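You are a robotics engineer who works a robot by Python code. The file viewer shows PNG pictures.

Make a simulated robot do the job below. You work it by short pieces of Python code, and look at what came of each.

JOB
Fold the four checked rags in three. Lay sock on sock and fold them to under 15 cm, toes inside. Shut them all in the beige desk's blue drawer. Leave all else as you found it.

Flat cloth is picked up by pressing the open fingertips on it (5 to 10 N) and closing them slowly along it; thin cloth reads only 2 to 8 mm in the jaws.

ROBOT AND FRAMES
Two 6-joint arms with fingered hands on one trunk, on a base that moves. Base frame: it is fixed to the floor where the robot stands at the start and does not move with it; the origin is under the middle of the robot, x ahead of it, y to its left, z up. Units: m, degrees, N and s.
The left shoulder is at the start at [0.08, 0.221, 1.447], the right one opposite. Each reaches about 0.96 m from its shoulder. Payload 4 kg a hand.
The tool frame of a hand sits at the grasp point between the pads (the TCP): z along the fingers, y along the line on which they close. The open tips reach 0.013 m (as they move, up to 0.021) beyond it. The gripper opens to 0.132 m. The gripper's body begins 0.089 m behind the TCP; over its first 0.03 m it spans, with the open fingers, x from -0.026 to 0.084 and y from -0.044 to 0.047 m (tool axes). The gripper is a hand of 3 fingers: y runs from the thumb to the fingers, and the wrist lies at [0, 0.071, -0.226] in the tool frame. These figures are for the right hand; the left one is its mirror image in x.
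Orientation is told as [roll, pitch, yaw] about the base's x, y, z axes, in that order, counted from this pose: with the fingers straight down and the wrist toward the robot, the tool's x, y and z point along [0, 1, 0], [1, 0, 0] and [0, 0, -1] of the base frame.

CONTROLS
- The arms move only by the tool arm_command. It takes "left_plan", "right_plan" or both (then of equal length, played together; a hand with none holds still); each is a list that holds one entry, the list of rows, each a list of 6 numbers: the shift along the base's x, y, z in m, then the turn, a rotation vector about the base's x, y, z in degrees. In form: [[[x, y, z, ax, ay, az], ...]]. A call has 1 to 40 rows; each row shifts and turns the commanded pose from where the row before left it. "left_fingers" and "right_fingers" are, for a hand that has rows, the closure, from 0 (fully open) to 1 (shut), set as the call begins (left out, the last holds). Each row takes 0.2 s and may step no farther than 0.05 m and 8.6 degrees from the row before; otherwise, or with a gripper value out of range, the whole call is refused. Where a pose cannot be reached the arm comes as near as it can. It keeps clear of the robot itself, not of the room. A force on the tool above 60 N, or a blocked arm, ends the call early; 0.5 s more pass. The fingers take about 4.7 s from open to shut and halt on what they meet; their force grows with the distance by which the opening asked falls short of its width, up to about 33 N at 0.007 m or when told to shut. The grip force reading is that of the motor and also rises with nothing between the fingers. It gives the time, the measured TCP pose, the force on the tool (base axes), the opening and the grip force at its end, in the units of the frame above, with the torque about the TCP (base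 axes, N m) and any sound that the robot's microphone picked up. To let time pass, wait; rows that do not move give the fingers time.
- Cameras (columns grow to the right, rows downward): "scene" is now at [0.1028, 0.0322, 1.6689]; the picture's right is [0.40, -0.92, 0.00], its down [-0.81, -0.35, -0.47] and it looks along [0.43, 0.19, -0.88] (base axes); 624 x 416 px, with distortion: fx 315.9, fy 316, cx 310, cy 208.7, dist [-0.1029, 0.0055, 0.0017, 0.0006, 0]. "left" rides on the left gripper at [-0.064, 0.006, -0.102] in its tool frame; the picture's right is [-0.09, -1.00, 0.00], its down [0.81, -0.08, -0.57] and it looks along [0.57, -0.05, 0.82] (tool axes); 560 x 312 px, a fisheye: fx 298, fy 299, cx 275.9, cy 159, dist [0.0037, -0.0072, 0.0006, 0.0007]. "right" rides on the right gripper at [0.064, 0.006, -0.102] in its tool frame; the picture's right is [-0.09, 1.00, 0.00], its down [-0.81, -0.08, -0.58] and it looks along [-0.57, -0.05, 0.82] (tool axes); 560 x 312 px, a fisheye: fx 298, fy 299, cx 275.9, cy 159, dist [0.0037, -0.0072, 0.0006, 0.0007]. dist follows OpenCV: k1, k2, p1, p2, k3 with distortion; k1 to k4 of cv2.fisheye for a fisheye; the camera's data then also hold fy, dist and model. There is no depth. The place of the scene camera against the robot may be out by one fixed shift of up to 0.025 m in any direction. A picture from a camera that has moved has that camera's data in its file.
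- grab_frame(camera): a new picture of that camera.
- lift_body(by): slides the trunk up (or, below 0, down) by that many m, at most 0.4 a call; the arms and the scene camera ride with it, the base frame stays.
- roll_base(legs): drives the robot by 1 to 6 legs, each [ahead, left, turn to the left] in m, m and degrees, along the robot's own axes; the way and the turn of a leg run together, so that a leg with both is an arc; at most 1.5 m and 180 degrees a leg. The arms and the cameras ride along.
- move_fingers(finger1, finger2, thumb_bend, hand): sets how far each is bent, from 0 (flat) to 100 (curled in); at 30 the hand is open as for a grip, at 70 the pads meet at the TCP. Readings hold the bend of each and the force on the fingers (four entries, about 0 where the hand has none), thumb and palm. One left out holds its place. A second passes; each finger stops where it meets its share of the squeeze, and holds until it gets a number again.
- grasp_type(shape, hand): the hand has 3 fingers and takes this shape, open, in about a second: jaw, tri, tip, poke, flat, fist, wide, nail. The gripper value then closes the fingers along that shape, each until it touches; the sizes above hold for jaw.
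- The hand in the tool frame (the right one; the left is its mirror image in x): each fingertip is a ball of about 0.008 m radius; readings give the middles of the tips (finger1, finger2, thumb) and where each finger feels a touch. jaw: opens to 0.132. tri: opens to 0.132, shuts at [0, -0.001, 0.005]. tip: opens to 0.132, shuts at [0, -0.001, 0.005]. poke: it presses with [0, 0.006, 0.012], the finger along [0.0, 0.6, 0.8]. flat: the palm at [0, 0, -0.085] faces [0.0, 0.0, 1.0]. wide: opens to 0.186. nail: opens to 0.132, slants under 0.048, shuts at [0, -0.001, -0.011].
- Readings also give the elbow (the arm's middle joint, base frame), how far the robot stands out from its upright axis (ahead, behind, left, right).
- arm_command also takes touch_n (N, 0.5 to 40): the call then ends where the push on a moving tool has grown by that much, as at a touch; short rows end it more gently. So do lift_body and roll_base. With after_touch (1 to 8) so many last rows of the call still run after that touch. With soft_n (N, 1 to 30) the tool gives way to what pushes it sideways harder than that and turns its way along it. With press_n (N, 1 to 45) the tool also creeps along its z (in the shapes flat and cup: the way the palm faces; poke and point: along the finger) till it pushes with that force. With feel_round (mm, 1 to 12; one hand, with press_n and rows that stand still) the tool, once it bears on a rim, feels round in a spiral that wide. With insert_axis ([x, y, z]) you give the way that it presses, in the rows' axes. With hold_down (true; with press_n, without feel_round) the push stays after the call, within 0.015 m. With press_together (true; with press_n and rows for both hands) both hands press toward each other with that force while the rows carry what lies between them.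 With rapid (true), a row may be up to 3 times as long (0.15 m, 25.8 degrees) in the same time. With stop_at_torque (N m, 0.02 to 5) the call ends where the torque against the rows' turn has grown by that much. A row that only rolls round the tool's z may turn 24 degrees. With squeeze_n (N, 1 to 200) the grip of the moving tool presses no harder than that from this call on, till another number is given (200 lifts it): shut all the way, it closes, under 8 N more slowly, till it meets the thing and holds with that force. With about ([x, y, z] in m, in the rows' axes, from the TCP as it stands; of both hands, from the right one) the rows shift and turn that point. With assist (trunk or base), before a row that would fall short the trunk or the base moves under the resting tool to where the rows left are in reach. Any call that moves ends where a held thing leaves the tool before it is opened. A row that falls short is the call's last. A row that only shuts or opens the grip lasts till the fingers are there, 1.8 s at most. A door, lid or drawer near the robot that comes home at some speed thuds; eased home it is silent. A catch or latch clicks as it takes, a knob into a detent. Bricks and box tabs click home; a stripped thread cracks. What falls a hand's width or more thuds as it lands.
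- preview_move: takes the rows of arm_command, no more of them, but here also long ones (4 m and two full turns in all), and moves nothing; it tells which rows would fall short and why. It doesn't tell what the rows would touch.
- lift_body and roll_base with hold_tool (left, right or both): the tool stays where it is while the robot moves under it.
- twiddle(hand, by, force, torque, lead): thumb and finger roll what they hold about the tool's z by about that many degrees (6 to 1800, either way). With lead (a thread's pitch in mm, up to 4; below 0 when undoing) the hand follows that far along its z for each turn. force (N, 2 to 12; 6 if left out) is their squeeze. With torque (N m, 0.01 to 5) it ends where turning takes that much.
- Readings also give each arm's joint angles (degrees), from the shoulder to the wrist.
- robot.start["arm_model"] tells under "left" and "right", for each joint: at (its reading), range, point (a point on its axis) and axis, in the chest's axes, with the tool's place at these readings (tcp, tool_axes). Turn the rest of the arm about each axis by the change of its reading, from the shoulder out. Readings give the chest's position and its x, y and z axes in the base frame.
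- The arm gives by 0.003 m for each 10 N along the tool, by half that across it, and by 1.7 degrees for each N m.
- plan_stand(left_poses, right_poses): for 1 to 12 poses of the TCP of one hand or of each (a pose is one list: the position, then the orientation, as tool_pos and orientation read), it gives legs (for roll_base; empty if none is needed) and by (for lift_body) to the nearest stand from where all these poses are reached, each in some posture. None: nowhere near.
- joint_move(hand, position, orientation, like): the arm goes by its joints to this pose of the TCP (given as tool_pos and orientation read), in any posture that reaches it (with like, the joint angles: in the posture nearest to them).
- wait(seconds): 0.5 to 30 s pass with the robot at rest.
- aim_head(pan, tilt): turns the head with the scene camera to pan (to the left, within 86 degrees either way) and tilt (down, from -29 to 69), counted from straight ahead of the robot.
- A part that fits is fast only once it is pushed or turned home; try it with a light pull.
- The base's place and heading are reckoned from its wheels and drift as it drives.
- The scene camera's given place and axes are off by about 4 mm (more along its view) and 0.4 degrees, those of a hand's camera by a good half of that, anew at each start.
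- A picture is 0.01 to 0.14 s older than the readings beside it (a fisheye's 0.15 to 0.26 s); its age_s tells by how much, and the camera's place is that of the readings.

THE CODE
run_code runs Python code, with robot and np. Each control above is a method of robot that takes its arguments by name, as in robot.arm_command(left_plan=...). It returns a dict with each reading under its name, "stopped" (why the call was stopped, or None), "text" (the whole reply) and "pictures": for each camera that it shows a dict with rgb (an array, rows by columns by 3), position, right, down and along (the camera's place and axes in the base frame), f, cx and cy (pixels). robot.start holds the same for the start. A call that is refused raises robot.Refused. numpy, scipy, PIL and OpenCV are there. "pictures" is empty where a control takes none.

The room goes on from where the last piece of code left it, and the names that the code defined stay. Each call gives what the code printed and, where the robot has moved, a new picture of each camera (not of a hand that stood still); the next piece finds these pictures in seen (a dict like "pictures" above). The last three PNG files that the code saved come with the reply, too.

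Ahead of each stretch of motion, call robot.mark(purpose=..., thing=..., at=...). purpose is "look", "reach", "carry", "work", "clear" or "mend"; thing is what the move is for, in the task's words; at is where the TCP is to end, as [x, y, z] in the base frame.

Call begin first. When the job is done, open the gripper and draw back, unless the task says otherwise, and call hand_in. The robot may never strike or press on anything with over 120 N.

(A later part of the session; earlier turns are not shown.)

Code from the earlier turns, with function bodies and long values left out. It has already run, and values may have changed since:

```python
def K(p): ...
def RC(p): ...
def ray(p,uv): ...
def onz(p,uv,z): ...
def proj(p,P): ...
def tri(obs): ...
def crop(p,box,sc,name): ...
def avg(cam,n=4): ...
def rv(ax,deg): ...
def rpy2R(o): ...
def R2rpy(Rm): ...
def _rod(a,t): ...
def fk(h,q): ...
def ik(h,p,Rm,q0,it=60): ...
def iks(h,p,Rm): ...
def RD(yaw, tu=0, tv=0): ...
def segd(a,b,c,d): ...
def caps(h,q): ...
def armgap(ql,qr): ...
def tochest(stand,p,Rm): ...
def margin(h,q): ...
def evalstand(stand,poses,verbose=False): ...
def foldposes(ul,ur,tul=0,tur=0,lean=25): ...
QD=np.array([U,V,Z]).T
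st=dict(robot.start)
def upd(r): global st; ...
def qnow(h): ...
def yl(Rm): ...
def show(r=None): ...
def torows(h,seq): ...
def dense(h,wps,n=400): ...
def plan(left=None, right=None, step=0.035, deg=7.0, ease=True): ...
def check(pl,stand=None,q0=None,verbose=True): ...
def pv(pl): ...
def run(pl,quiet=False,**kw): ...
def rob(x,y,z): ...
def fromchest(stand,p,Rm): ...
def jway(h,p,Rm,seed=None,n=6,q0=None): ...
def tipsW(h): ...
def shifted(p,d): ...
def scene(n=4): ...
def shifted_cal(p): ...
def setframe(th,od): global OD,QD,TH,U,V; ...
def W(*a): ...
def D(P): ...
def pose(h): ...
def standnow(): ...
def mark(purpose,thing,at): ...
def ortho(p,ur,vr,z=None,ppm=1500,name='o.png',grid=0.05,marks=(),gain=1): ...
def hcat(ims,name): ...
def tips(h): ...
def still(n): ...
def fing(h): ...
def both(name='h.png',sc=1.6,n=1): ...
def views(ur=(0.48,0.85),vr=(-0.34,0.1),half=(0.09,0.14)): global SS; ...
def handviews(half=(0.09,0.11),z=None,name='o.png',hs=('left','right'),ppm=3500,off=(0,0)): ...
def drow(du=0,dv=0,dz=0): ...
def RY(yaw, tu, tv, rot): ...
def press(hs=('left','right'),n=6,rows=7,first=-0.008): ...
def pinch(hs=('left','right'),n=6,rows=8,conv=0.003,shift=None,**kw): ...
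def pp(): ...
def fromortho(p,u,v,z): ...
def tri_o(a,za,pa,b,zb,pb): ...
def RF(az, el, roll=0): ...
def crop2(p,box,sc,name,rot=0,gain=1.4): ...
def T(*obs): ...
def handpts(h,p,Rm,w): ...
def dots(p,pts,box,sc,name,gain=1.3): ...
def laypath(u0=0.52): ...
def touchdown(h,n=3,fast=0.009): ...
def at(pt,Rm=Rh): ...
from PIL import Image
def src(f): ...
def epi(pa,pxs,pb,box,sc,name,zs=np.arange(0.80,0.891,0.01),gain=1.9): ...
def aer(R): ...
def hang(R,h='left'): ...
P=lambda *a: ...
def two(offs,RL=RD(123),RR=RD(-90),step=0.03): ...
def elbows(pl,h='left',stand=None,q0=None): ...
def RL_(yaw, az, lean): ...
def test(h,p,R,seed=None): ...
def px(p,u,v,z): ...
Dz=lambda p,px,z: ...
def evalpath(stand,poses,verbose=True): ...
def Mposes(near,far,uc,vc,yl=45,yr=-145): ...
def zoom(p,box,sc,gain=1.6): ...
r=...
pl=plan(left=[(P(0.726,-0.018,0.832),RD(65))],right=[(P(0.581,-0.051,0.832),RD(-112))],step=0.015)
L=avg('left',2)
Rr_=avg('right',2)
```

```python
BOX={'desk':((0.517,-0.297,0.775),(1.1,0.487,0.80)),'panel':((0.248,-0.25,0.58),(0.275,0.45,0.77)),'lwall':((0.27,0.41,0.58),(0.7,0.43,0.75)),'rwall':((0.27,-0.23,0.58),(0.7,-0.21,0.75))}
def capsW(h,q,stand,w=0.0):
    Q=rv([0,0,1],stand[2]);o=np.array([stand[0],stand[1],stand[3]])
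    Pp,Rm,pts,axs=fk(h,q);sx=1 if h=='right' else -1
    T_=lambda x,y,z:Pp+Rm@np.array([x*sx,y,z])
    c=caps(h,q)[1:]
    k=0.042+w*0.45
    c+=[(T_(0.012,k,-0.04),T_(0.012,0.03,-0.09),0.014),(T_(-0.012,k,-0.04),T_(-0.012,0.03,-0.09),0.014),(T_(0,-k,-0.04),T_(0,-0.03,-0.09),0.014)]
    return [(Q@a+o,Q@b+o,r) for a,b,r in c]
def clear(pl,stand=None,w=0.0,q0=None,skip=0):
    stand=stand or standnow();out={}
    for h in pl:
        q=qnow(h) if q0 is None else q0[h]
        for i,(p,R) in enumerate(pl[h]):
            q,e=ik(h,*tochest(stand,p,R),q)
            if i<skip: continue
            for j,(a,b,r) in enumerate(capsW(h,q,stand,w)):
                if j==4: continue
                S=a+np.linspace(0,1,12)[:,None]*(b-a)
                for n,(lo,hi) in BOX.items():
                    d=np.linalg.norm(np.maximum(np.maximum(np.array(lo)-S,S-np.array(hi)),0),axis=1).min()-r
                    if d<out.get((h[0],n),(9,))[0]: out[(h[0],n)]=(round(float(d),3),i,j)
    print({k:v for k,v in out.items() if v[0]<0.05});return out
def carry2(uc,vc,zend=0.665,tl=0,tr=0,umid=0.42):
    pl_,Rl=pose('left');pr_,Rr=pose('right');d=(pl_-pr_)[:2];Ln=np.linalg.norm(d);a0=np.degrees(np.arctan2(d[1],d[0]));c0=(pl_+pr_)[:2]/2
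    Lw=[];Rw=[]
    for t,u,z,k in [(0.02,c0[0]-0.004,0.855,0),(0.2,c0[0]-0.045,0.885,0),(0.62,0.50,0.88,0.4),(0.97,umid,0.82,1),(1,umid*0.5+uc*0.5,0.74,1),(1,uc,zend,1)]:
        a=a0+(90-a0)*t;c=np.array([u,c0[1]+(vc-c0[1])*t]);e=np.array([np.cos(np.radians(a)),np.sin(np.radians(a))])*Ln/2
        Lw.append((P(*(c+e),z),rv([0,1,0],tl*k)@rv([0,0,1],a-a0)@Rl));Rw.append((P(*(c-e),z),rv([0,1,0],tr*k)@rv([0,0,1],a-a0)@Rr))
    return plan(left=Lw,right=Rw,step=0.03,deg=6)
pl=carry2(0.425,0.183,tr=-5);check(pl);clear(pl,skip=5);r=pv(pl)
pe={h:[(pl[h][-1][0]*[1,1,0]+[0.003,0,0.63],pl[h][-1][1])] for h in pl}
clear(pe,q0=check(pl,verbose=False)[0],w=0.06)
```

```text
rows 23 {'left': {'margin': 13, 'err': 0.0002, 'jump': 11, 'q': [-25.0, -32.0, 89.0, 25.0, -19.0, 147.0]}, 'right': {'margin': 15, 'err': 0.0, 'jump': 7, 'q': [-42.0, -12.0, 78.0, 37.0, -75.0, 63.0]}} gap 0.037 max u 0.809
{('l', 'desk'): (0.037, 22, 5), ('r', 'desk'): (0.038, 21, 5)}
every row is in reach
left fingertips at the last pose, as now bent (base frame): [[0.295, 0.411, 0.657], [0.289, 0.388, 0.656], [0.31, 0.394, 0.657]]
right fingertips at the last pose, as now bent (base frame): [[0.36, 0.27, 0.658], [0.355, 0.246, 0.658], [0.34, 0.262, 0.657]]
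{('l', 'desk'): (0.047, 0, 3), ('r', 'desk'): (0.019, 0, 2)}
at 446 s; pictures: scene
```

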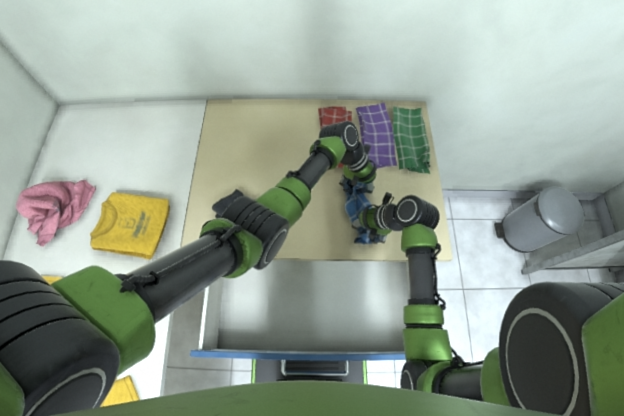

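```python
mark('carry','blue rag',(0.425,0.257,0.635))
pl=carry2(0.425,0.183,zend=0.675,tr=-5);r=pv(pl)
if 'every row' in r['text']:
    run(pl)
    SS=scene();Image.fromarray(zoom(SS,(180,230,440,380),5,1.3)).save('a.png')
    L=avg('left',2);Rr_=avg('right',2)
    hcat([zoom(L,(0,0,560,312),1.6),zoom(Rr_,(0,0,560,312),1.6)],'h.png')
```

```text
every row is in reach
left fingertips at the last pose, as now bent (base frame): [[0.295, 0.411, 0.667], [0.289, 0.387, 0.666], [0.31, 0.394, 0.667]]
right fingertips at the last pose, as now bent (base frame): [[0.36, 0.269, 0.668], [0.354, 0.246, 0.668], [0.34, 0.262, 0.667]]
l [0.4239 0.2579 0.6715] [142.6  -0.4   0. ] F [ 0.1 -0.9  0.3] w 0.0027 g 13.7 q [-26. -33.  91.  23. -19. 150.]
r [0.4238 0.1094 0.6723] [-34.6  -5.1   0. ] F [0.  0.3 0.7] w 0.0023 g 13.7 q [-42. -13.  80.  37. -76.  64.]
at 451 s; pictures: scene, right, left, a.png, h.png
```

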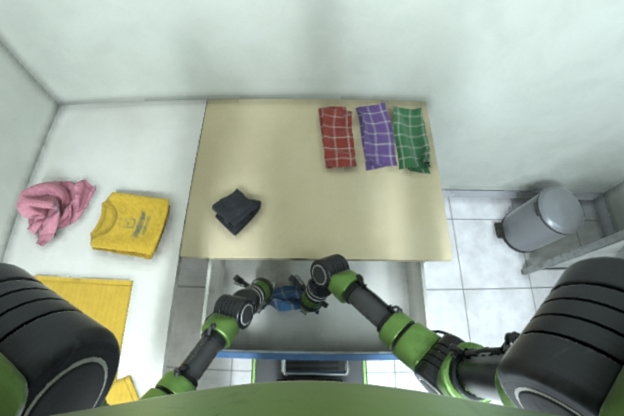

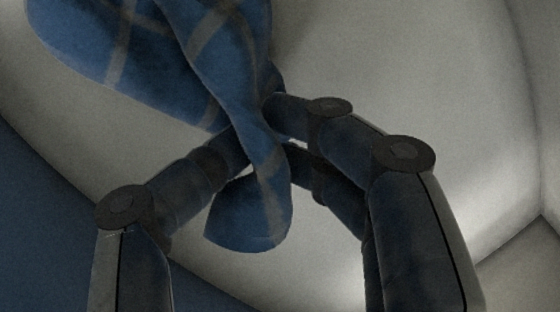

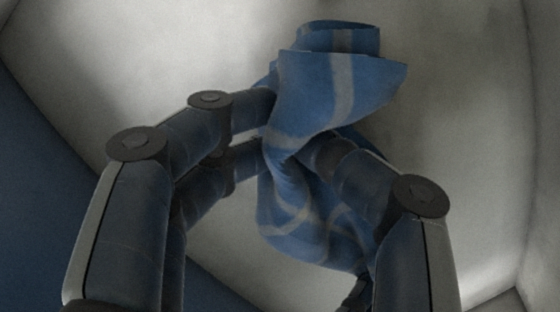

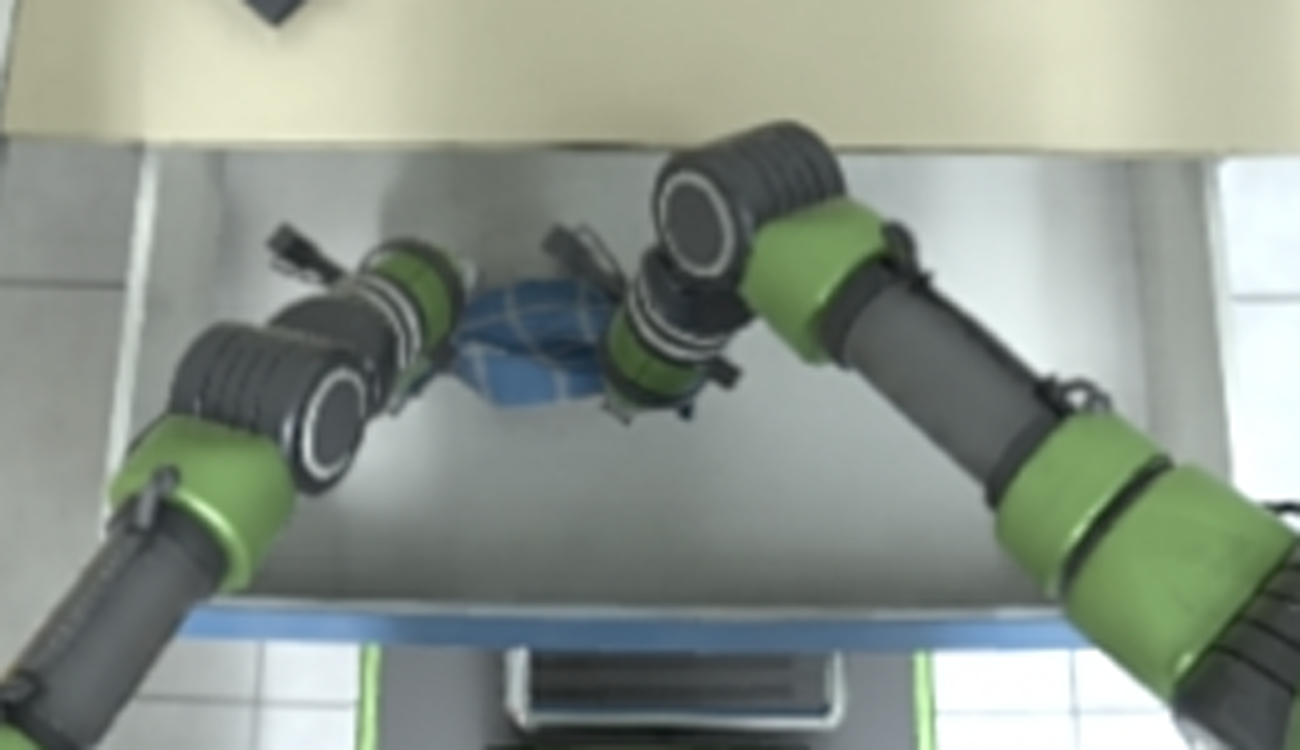

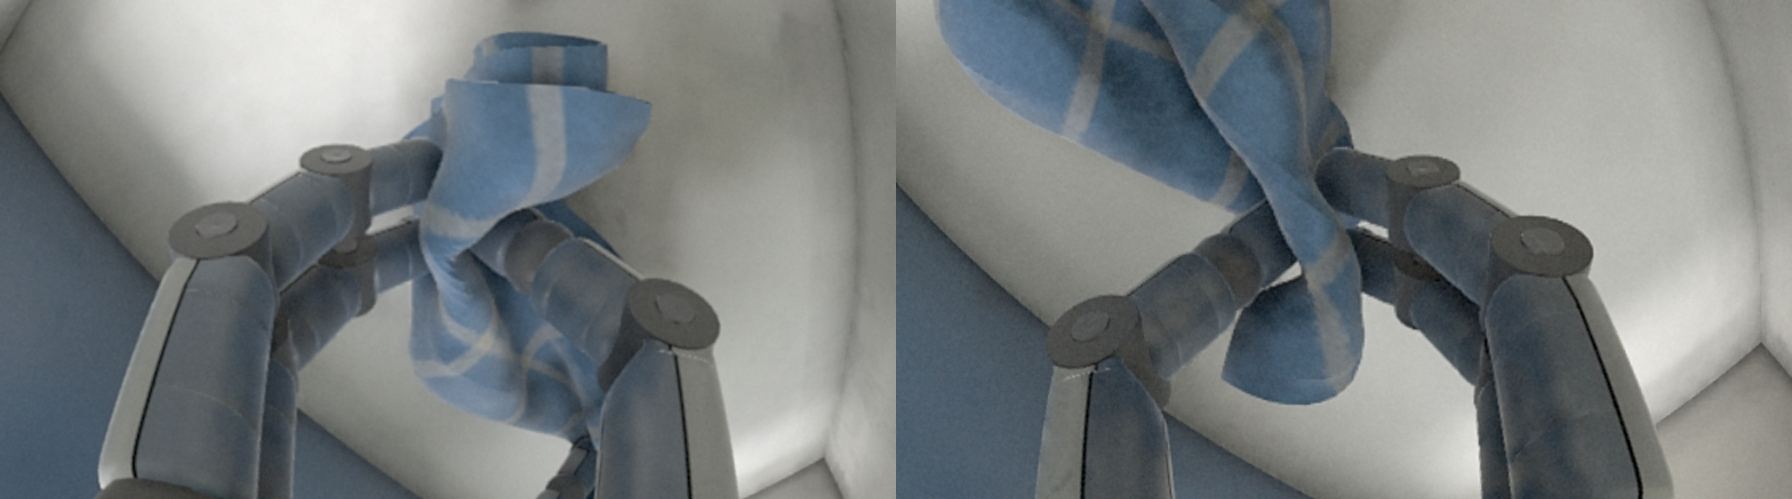

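```python
print(T((L,(517,286)),(Rr_,(540,214))))
for z in (0.60,0.61,0.62,0.63):
    print(z,'L frontleft',Dz(L,(0,52),z).round(3),'L front',Dz(L,(92,170),z).round(3),Dz(L,(240,285),z).round(3),'R front',Dz(Rr_,(0,115),z).round(3),Dz(Rr_,(95,195),z).round(3),Dz(Rr_,(250,303),z).round(3),'back',Dz(L,(517,286),z).round(3),Dz(Rr_,(540,214),z).round(3))
```

```text
(array([ 0.6   , -0.2302,  0.6063]), [0.0039, 0.0039])
0.6 L frontleft [0.264 0.413 0.6  ] L front [0.257 0.282 0.6  ] [0.269 0.085 0.6  ] R front [0.254 0.253 0.6  ] [0.261 0.142 0.6  ] [ 0.251 -0.058  0.6  ] back [ 0.611 -0.257  0.6  ] [ 0.6  -0.24  0.6 ]
0.61 L frontleft [0.275 0.407 0.61 ] L front [0.268 0.284 0.61 ] [0.28  0.098 0.61 ] R front [0.265 0.248 0.61 ] [0.272 0.143 0.61 ] [ 0.263 -0.045  0.61 ] back [ 0.602 -0.225  0.61 ] [ 0.592 -0.217  0.61 ]
0.62 L frontleft [0.286 0.402 0.62 ] L front [0.28  0.285 0.62 ] [0.29  0.111 0.62 ] R front [0.277 0.243 0.62 ] [0.283 0.144 0.62 ] [ 0.274 -0.033  0.62 ] back [ 0.593 -0.192  0.62 ] [ 0.584 -0.195  0.62 ]
0.63 L frontleft [0.297 0.396 0.63 ] L front [0.291 0.287 0.63 ] [0.301 0.124 0.63 ] R front [0.288 0.237 0.63 ] [0.294 0.145 0.63 ] [ 0.286 -0.021  0.63 ] back [ 0.584 -0.16   0.63 ] [ 0.576 -0.172  0.63 ]
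at 451 s; pictures: none, as the robot has not moved
```

```python
pl=plan(left=[(P(0.428,0.261,0.642),None)],right=[(P(0.428,0.107,0.642),None)],step=0.015)
check(pl);clear(pl)
run(pl,quiet=True)
press(n=4,rows=6,first=-0.006)
```

```text
rows 4 {'left': {'margin': 25, 'err': 0.0001, 'jump': 4, 'q': [-23.0, -29.0, 83.0, 34.0, -17.0, 136.0]}, 'right': {'margin': 39, 'err': 0.0001, 'jump': 3, 'q': [-41.0, -10.0, 71.0, 37.0, -72.0, 59.0]}} gap 0.038 max u 0.520
{('l', 'desk'): (0.037, 0, 5), ('r', 'desk'): (0.028, 3, 2)}
l [0.4286 0.2599 0.6289] [142.6  -0.4   0.1] F [ 0.1 -2.8  1.5] w 0.0027 g 13.2 q [-23. -28.  79.  38. -14. 132.]
r [0.4293 0.1067 0.6325] [-34.3  -5.1  -0.2] F [-0.1  2.5  0.7] w 0.0021 g 14.0 q [-41.  -9.  68.  38. -71.  58.]
at 454 s; pictures: scene, right, left
```

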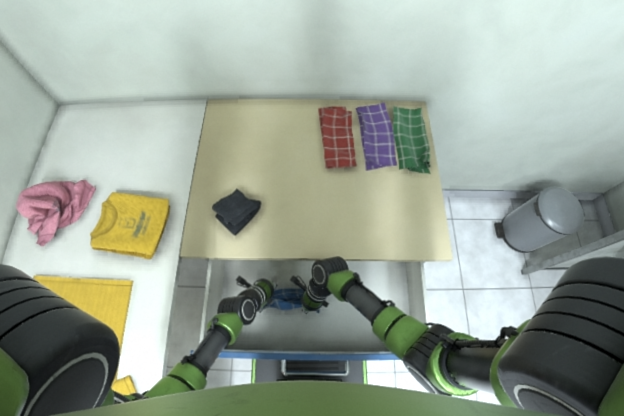

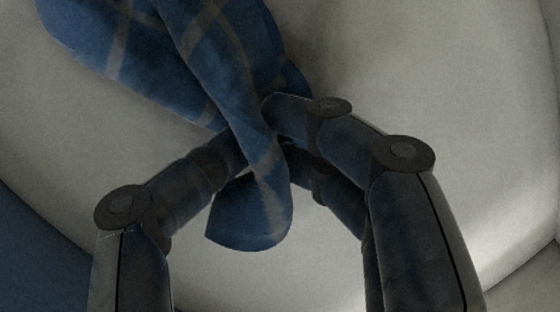

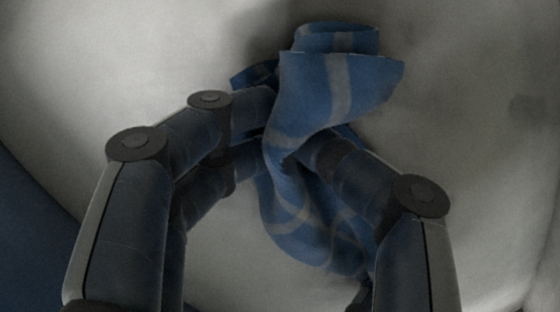

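```python
r=upd(robot.arm_command(left_plan=[[drow(0,-0.001,-0.002)]+[drow()]*5],right_plan=[[drow(0,0.001,-0.004)]+[drow()]*5],press_n=5));show(r)
fz=[(QD.T@np.array(st[h+'_wrist_force']))[2] for h in('left','right')]
if min(fz)>3:
    mark('clear','blue rag',(0.428,0.26,0.70))
    r=upd(robot.arm_command(left_plan=still(11),right_plan=still(11),left_fingers=0.54,right_fingers=0.54,press_n=4));show(r)
L=avg('left',2);Rr_=avg('right',2)
hcat([zoom(L,(0,0,560,312),1.6),zoom(Rr_,(0,0,560,312),1.6)],'h.png')
```

```text
l [0.4289 0.2594 0.6272] [142.6  -0.6   0.1] F [ 0.3 -1.4  4.4] w 0.0029 g 14.4 q [-24. -28.  79.  38. -14. 132.]
r [0.4288 0.1074 0.6284] [-34.2  -5.   -0.1] F [-0.2  1.1  3.2] w 0.0021 g 14.2 q [-41.  -9.  67.  38. -70.  57.]
l [0.4284 0.2598 0.6267] [142.6   0.1  -0.1] F [-0.6  0.2  4.2] w 0.0353 g 0.3 q [-23. -28.  78.  37. -15. 133.]
r [0.4292 0.1074 0.6269] [-34.2  -4.9  -0.1] F [-0.2 -1.   4.3] w 0.034 g 0.9 q [-41.  -8.  66.  38. -70.  57.]
at 459 s; pictures: scene, right, left, h.png
```

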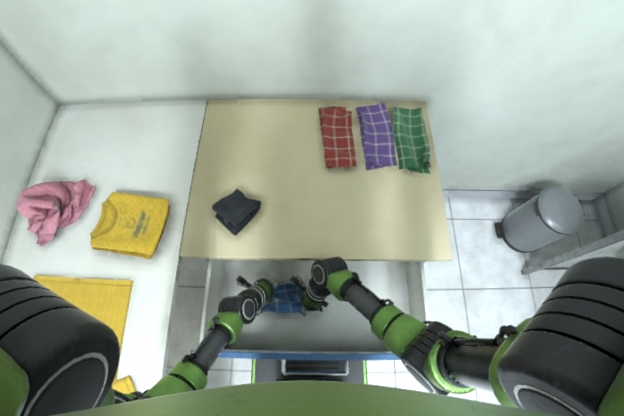

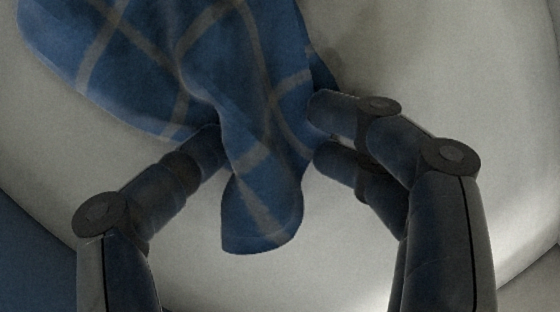

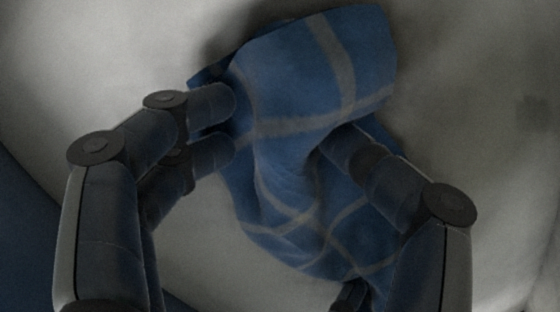

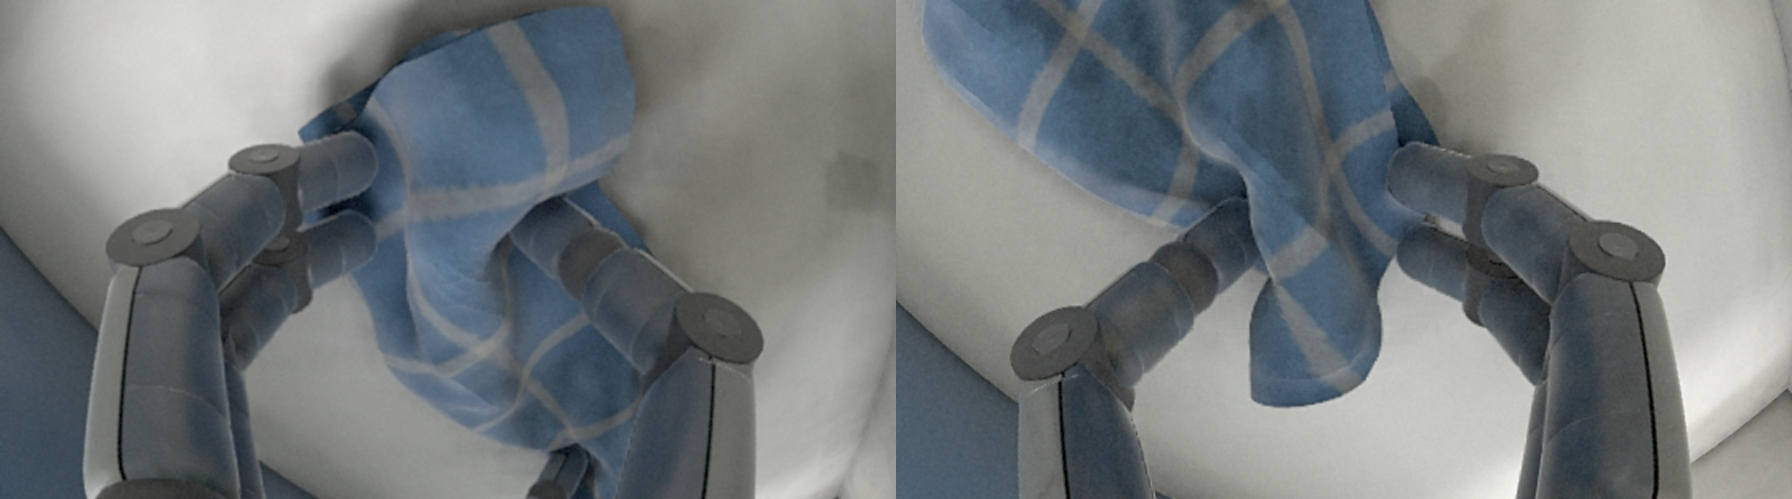

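```python
r=upd(robot.arm_command(left_plan=still(8),right_plan=still(8),left_fingers=0.5,right_fingers=0.5,press_n=4));show(r)
L=avg('left',2);Rr_=avg('right',2)
hcat([zoom(L,(0,0,560,312),1.6),zoom(Rr_,(0,0,560,312),1.6)],'h.png')
```

```text
l [0.4287 0.2606 0.6268] [142.6   0.1  -0.1] F [-0.7  0.4  4.2] w 0.0407 g 0.6 q [-23. -28.  79.  38. -15. 132.]
r [0.4289 0.1073 0.6285] [-34.2  -4.9  -0.2] F [-0.6 -0.1  2.6] w 0.0651 g 0.0 q [-41.  -8.  67.  38. -71.  57.]
at 461 s; pictures: scene, right, left, h.png
```

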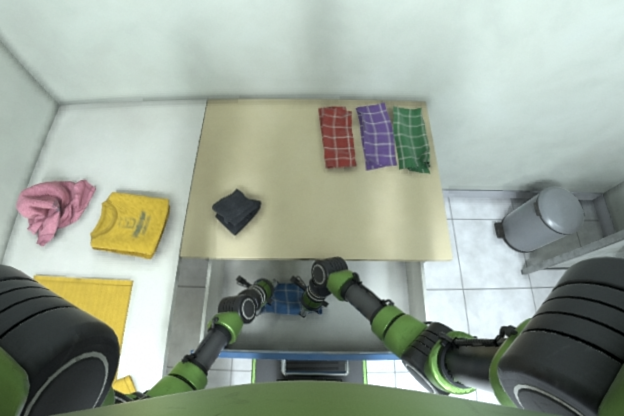

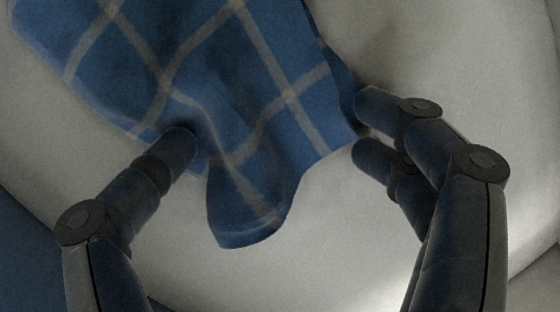

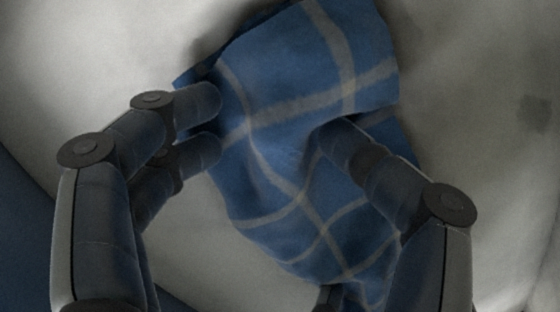

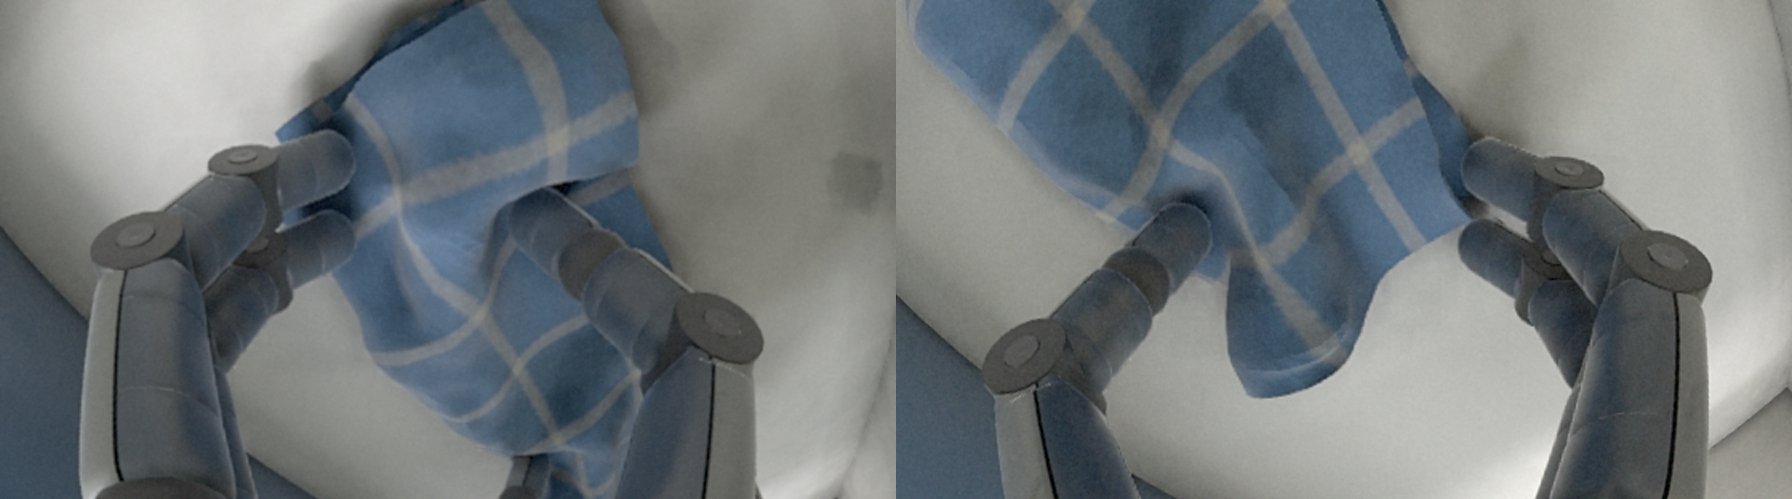

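```python
a=pose('left')[0];b=pose('right')[0]
pl=plan(left=[(a+[0.002,-0.002,0.012],None),(a+[-0.002,-0.002,0.06],None)],right=[(b+[-0.002,0.002,0.012],None),(b+[-0.004,0.002,0.06],None)],step=0.011)
run(pl,left_fingers=0.49,right_fingers=0.49)
L=avg('left',3);Rr_=avg('right',3)
hcat([zoom(L,(0,0,560,312),1.6),zoom(Rr_,(0,0,560,312),1.6)],'h.png')
SS=scene();ortho(SS,(0.26,0.55),(-0.02,0.42),z=0.615,ppm=2500,name='s.png',gain=1.3)
```

```text
l [0.4264 0.2575 0.6859] [142.6  -0.    0.1] F [ 0.7  0.4 -0.3] w 0.0672 g 0.1 q [-25. -34.  94.  22. -22. 150.]
r [0.4252 0.1091 0.687 ] [-34.2  -5.   -0.1] F [-0.3 -0.4 -0.2] w 0.0659 g 0.1 q [-42. -14.  83.  36. -79.  65.]
at 464 s; pictures: scene, right, left, h.png, s.png
```

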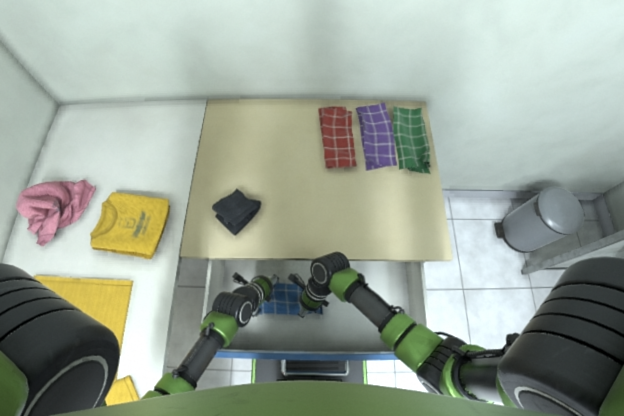

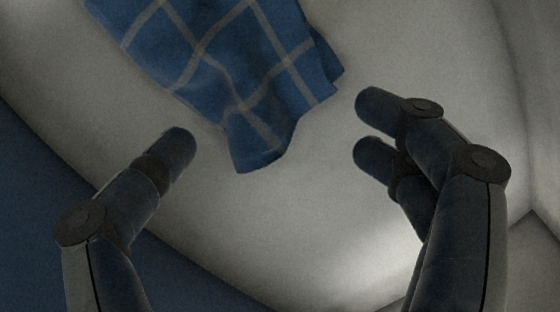

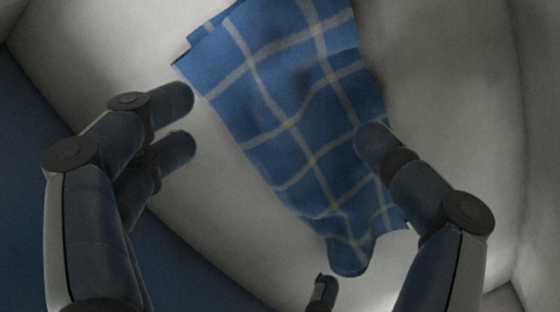

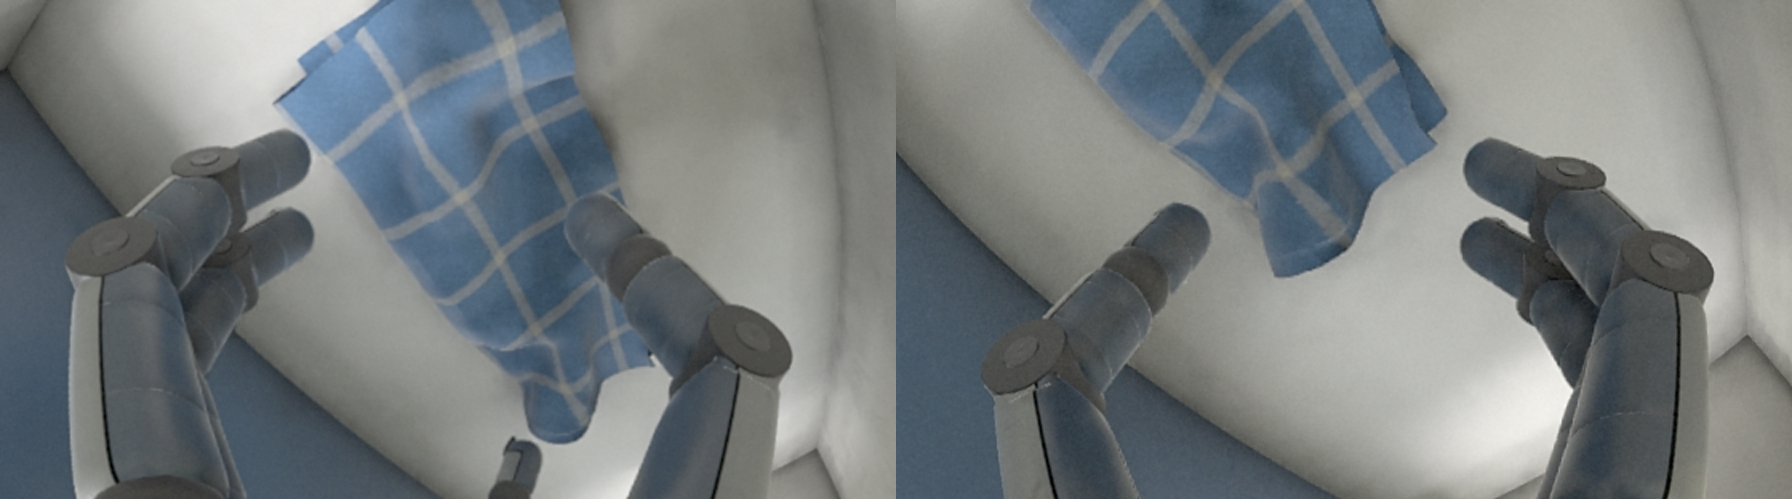

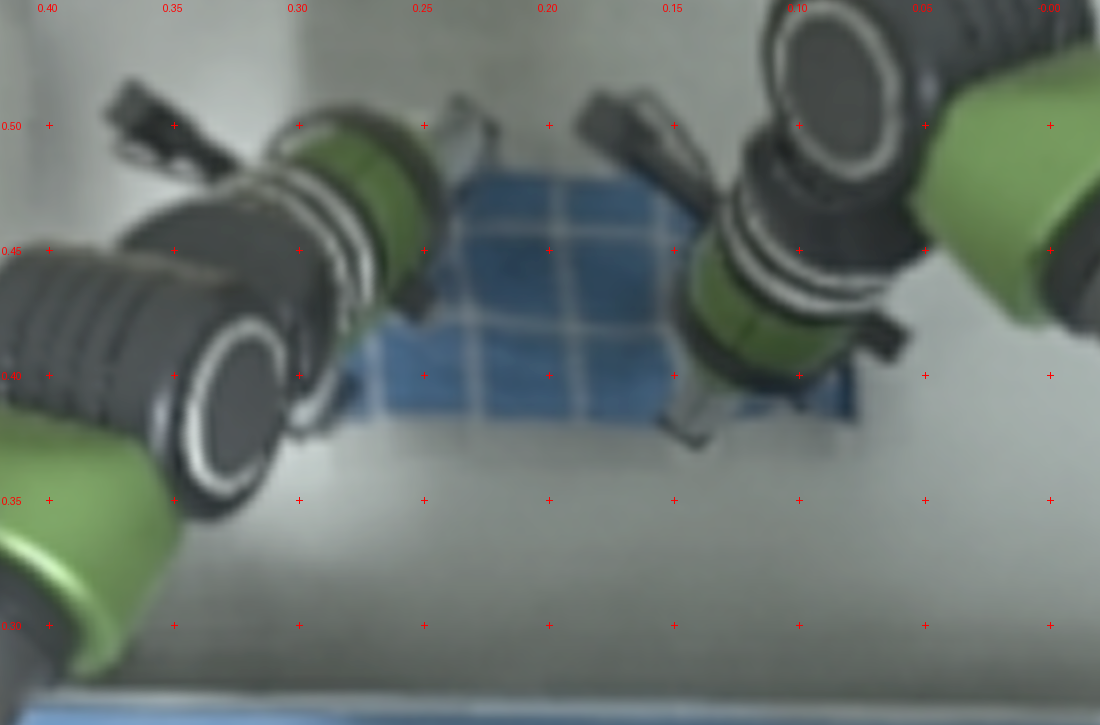

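```python
L=avg('left',8);Rr_=avg('right',8)
hcat([zoom(L,(270,160,430,300),6,1.8),zoom(Rr_,(170,40,360,180),6,1.8)],'h.png')
hcat([ortho(c,(0.35,0.51),(0.03,0.20),z=0.615,ppm=4500,name=None,grid=0.02,gain=1.8) for c in (L,Rr_)],'o.png')
```

```text
at 464 s; pictures: o.png
```

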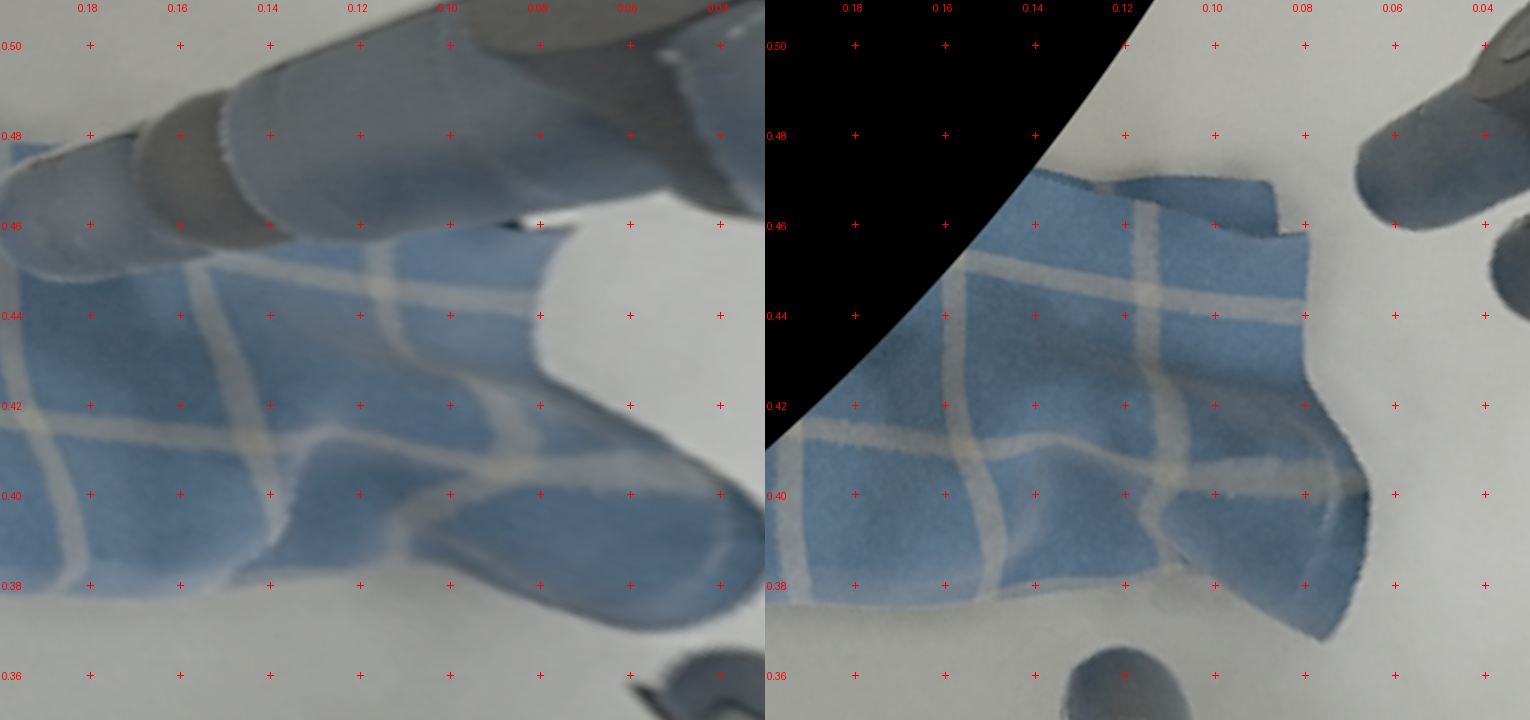

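```python
mark('mend','blue rag',(0.406,0.069,0.63))
Rr=pose('right')[1]
pl=plan(left=[(P(0.43,0.258,0.665),None),(P(0.43,0.258,0.640),None),(P(0.43,0.258,0.631),None)],right=[(P(0.425,0.071,0.675),None),(P(0.421,0.071,0.650),None),(P(0.413,0.070,0.633),None)],step=0.014)
check(pl);clear(pl,w=0.066)
run(pl,quiet=True,left_fingers=0.58)
r=upd(robot.arm_command(left_plan=still(9),right_plan=[[drow()]*3+[drow(-0.002,-0.001,0)]*4+[drow()]*2],press_n=3.5));show(r)
L=avg('left',3);Rr_=avg('right',3)
hcat([zoom(L,(0,0,560,312),1.6),zoom(Rr_,(0,0,560,312),1.6)],'h.png')
```

```text
rows 8 {'left': {'margin': 24, 'err': 0.0002, 'jump': 3, 'q': [-23.0, -28.0, 79.0, 36.0, -15.0, 134.0]}, 'right': {'margin': 34, 'err': 0.0001, 'jump': 3, 'q': [-36.0, -14.0, 72.0, 36.0, -73.0, 54.0]}} gap 0.042 max u 0.519
{('l', 'desk'): (0.032, 3, 5), ('r', 'desk'): (0.033, 7, 2)}
l [0.4305 0.2586 0.627 ] [142.6   0.1  -0.1] F [0.  0.  4.5] w 0.0548 g 0.0 q [-23. -27.  78.  36. -15. 134.]
r [0.4054 0.0657 0.6275] [-34.1  -4.9  -0.2] F [-0.  -1.2  2.2] w 0.0659 g 0.1 q [-37. -15.  72.  37. -72.  53.]
at 468 s; pictures: scene, right, left, h.png
```

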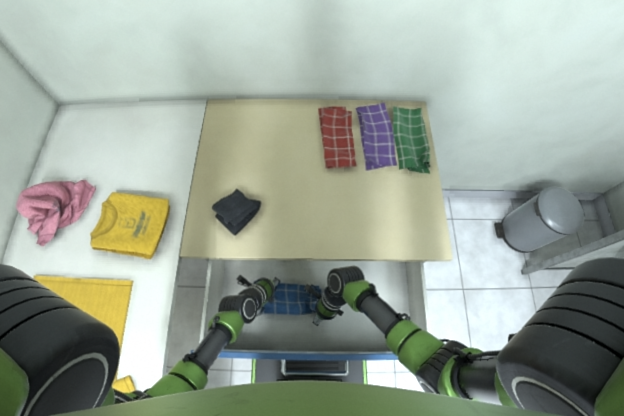

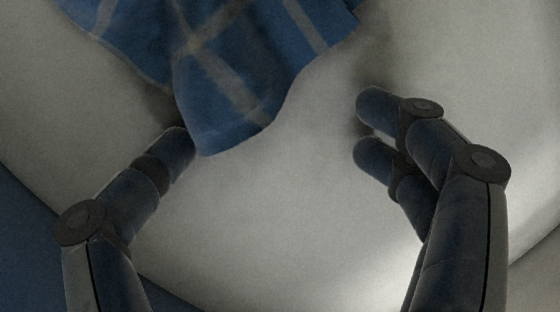

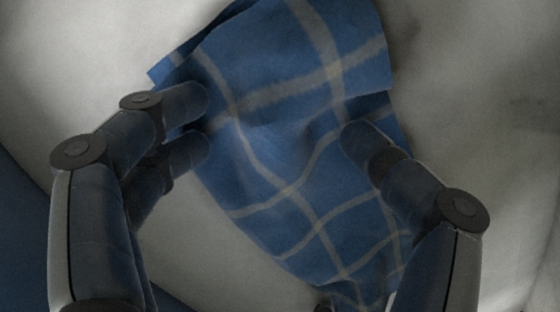

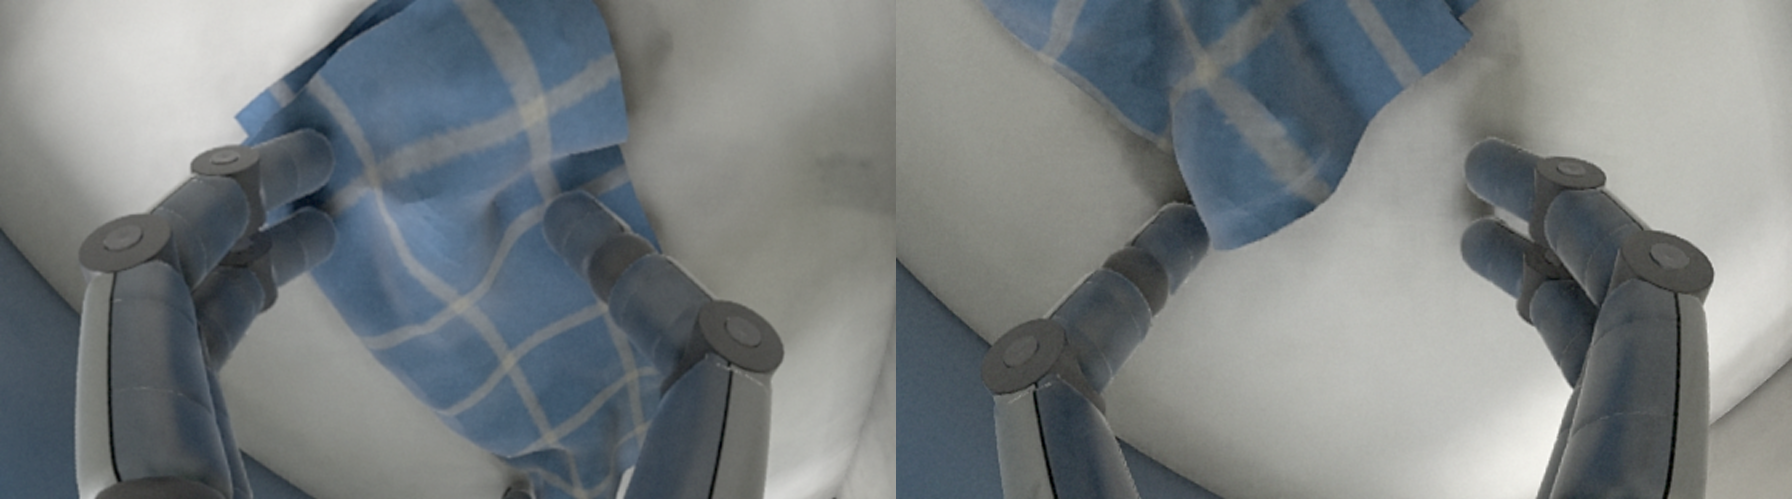

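```python
L=avg('left',8);Rr_=avg('right',8);SS=scene(8)
hcat([zoom(L,(130,0,450,312),2.8,1.9),zoom(Rr_,(40,0,380,200),2.8,1.9)],'h.png')
ortho(SS,(0.33,0.52),(0.0,0.36),z=0.615,ppm=4000,name='s.png',gain=1.6,grid=0.02)
```

```text
at 468 s; pictures: h.png, s.png
```

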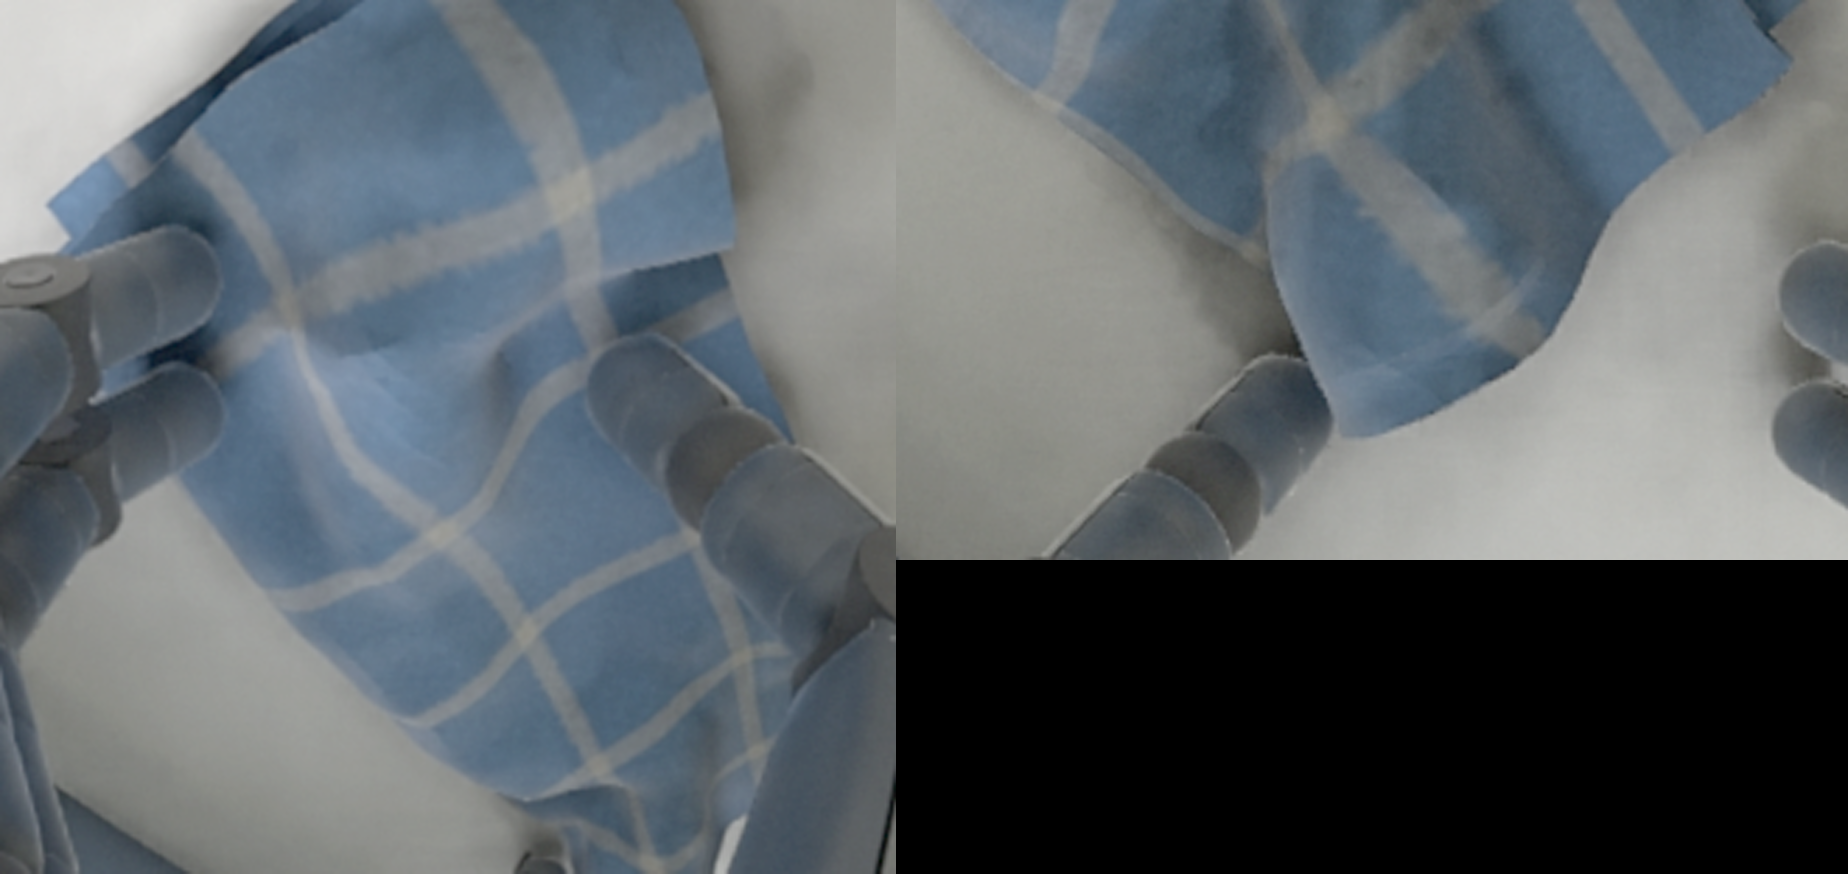

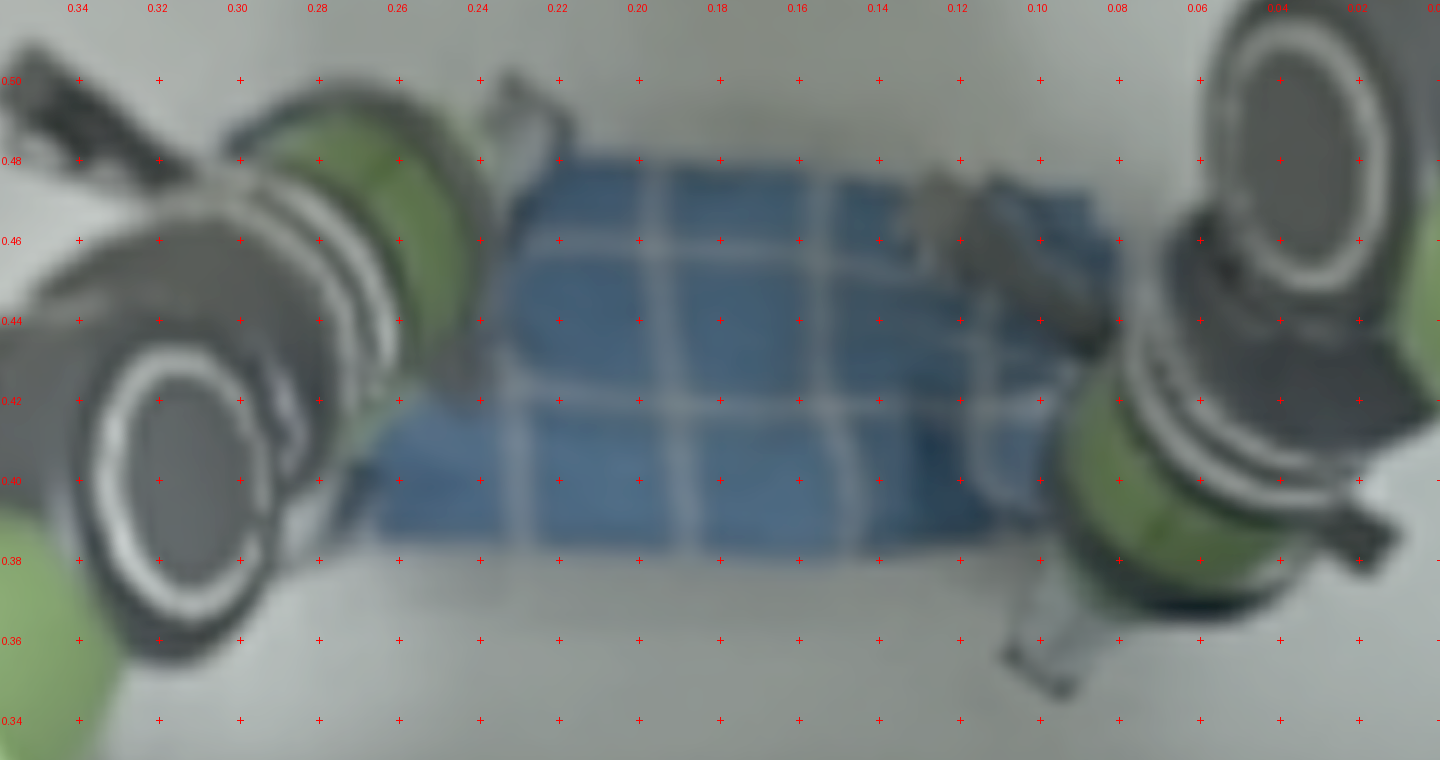

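```python
mark('mend','blue rag',(0.39,0.088,0.63))
pl=plan(left=[(P(0.429,0.262,0.655),None),(P(0.428,0.285,0.668),None),(P(0.428,0.299,0.655),None),(P(0.43,0.307,0.633),None)],
        right=[(P(0.402,0.066,0.660),None),(P(0.409,0.088,0.675),None),(P(0.406,0.094,0.655),None),(P(0.393,0.091,0.633),None)],step=0.013)
check(pl);clear(pl,w=0.055)
run(pl,quiet=True,right_fingers=0.88)
r=upd(robot.arm_command(left_plan=[[drow()]*4+[drow(0,0.001,0)]*3+[drow()]*2],right_plan=[[drow()]*4+[drow(-0.001,-0.001,0)]*3+[drow()]*2],press_n=7));show(r)
L=avg('left',3);Rr_=avg('right',3)
hcat([zoom(L,(0,0,560,312),1.6),zoom(Rr_,(0,0,560,312),1.6)],'h.png')
```

```text
rows 10 {'left': {'margin': 33, 'err': 0.0002, 'jump': 10, 'q': [4.0, -29.0, 80.0, 54.0, -32.0, 96.0]}, 'right': {'margin': 37, 'err': 0.0002, 'jump': 4, 'q': [-44.0, -14.0, 72.0, 39.0, -69.0, 59.0]}} gap 0.076 max u 0.502
{('l', 'desk'): (0.033, 3, 5), ('l', 'lwall'): (0.027, 9, 5), ('r', 'desk'): (0.039, 0, 2), ('r', 'panel'): (0.045, 9, 8)}
l [0.4294 0.3086 0.6256] [142.5  -0.5   0.5] F [-1.  -1.1  7.1] w 0.0556 g 0.0 q [  7. -28.  78.  58. -32.  90.]
r [0.3923 0.0901 0.6261] [-34.3  -5.2  -0.3] F [1.  1.8 7.9] w 0.0149 g 0.2 q [-44. -14.  71.  39. -68.  58.]
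at 473 s; pictures: scene, right, left, h.png
```

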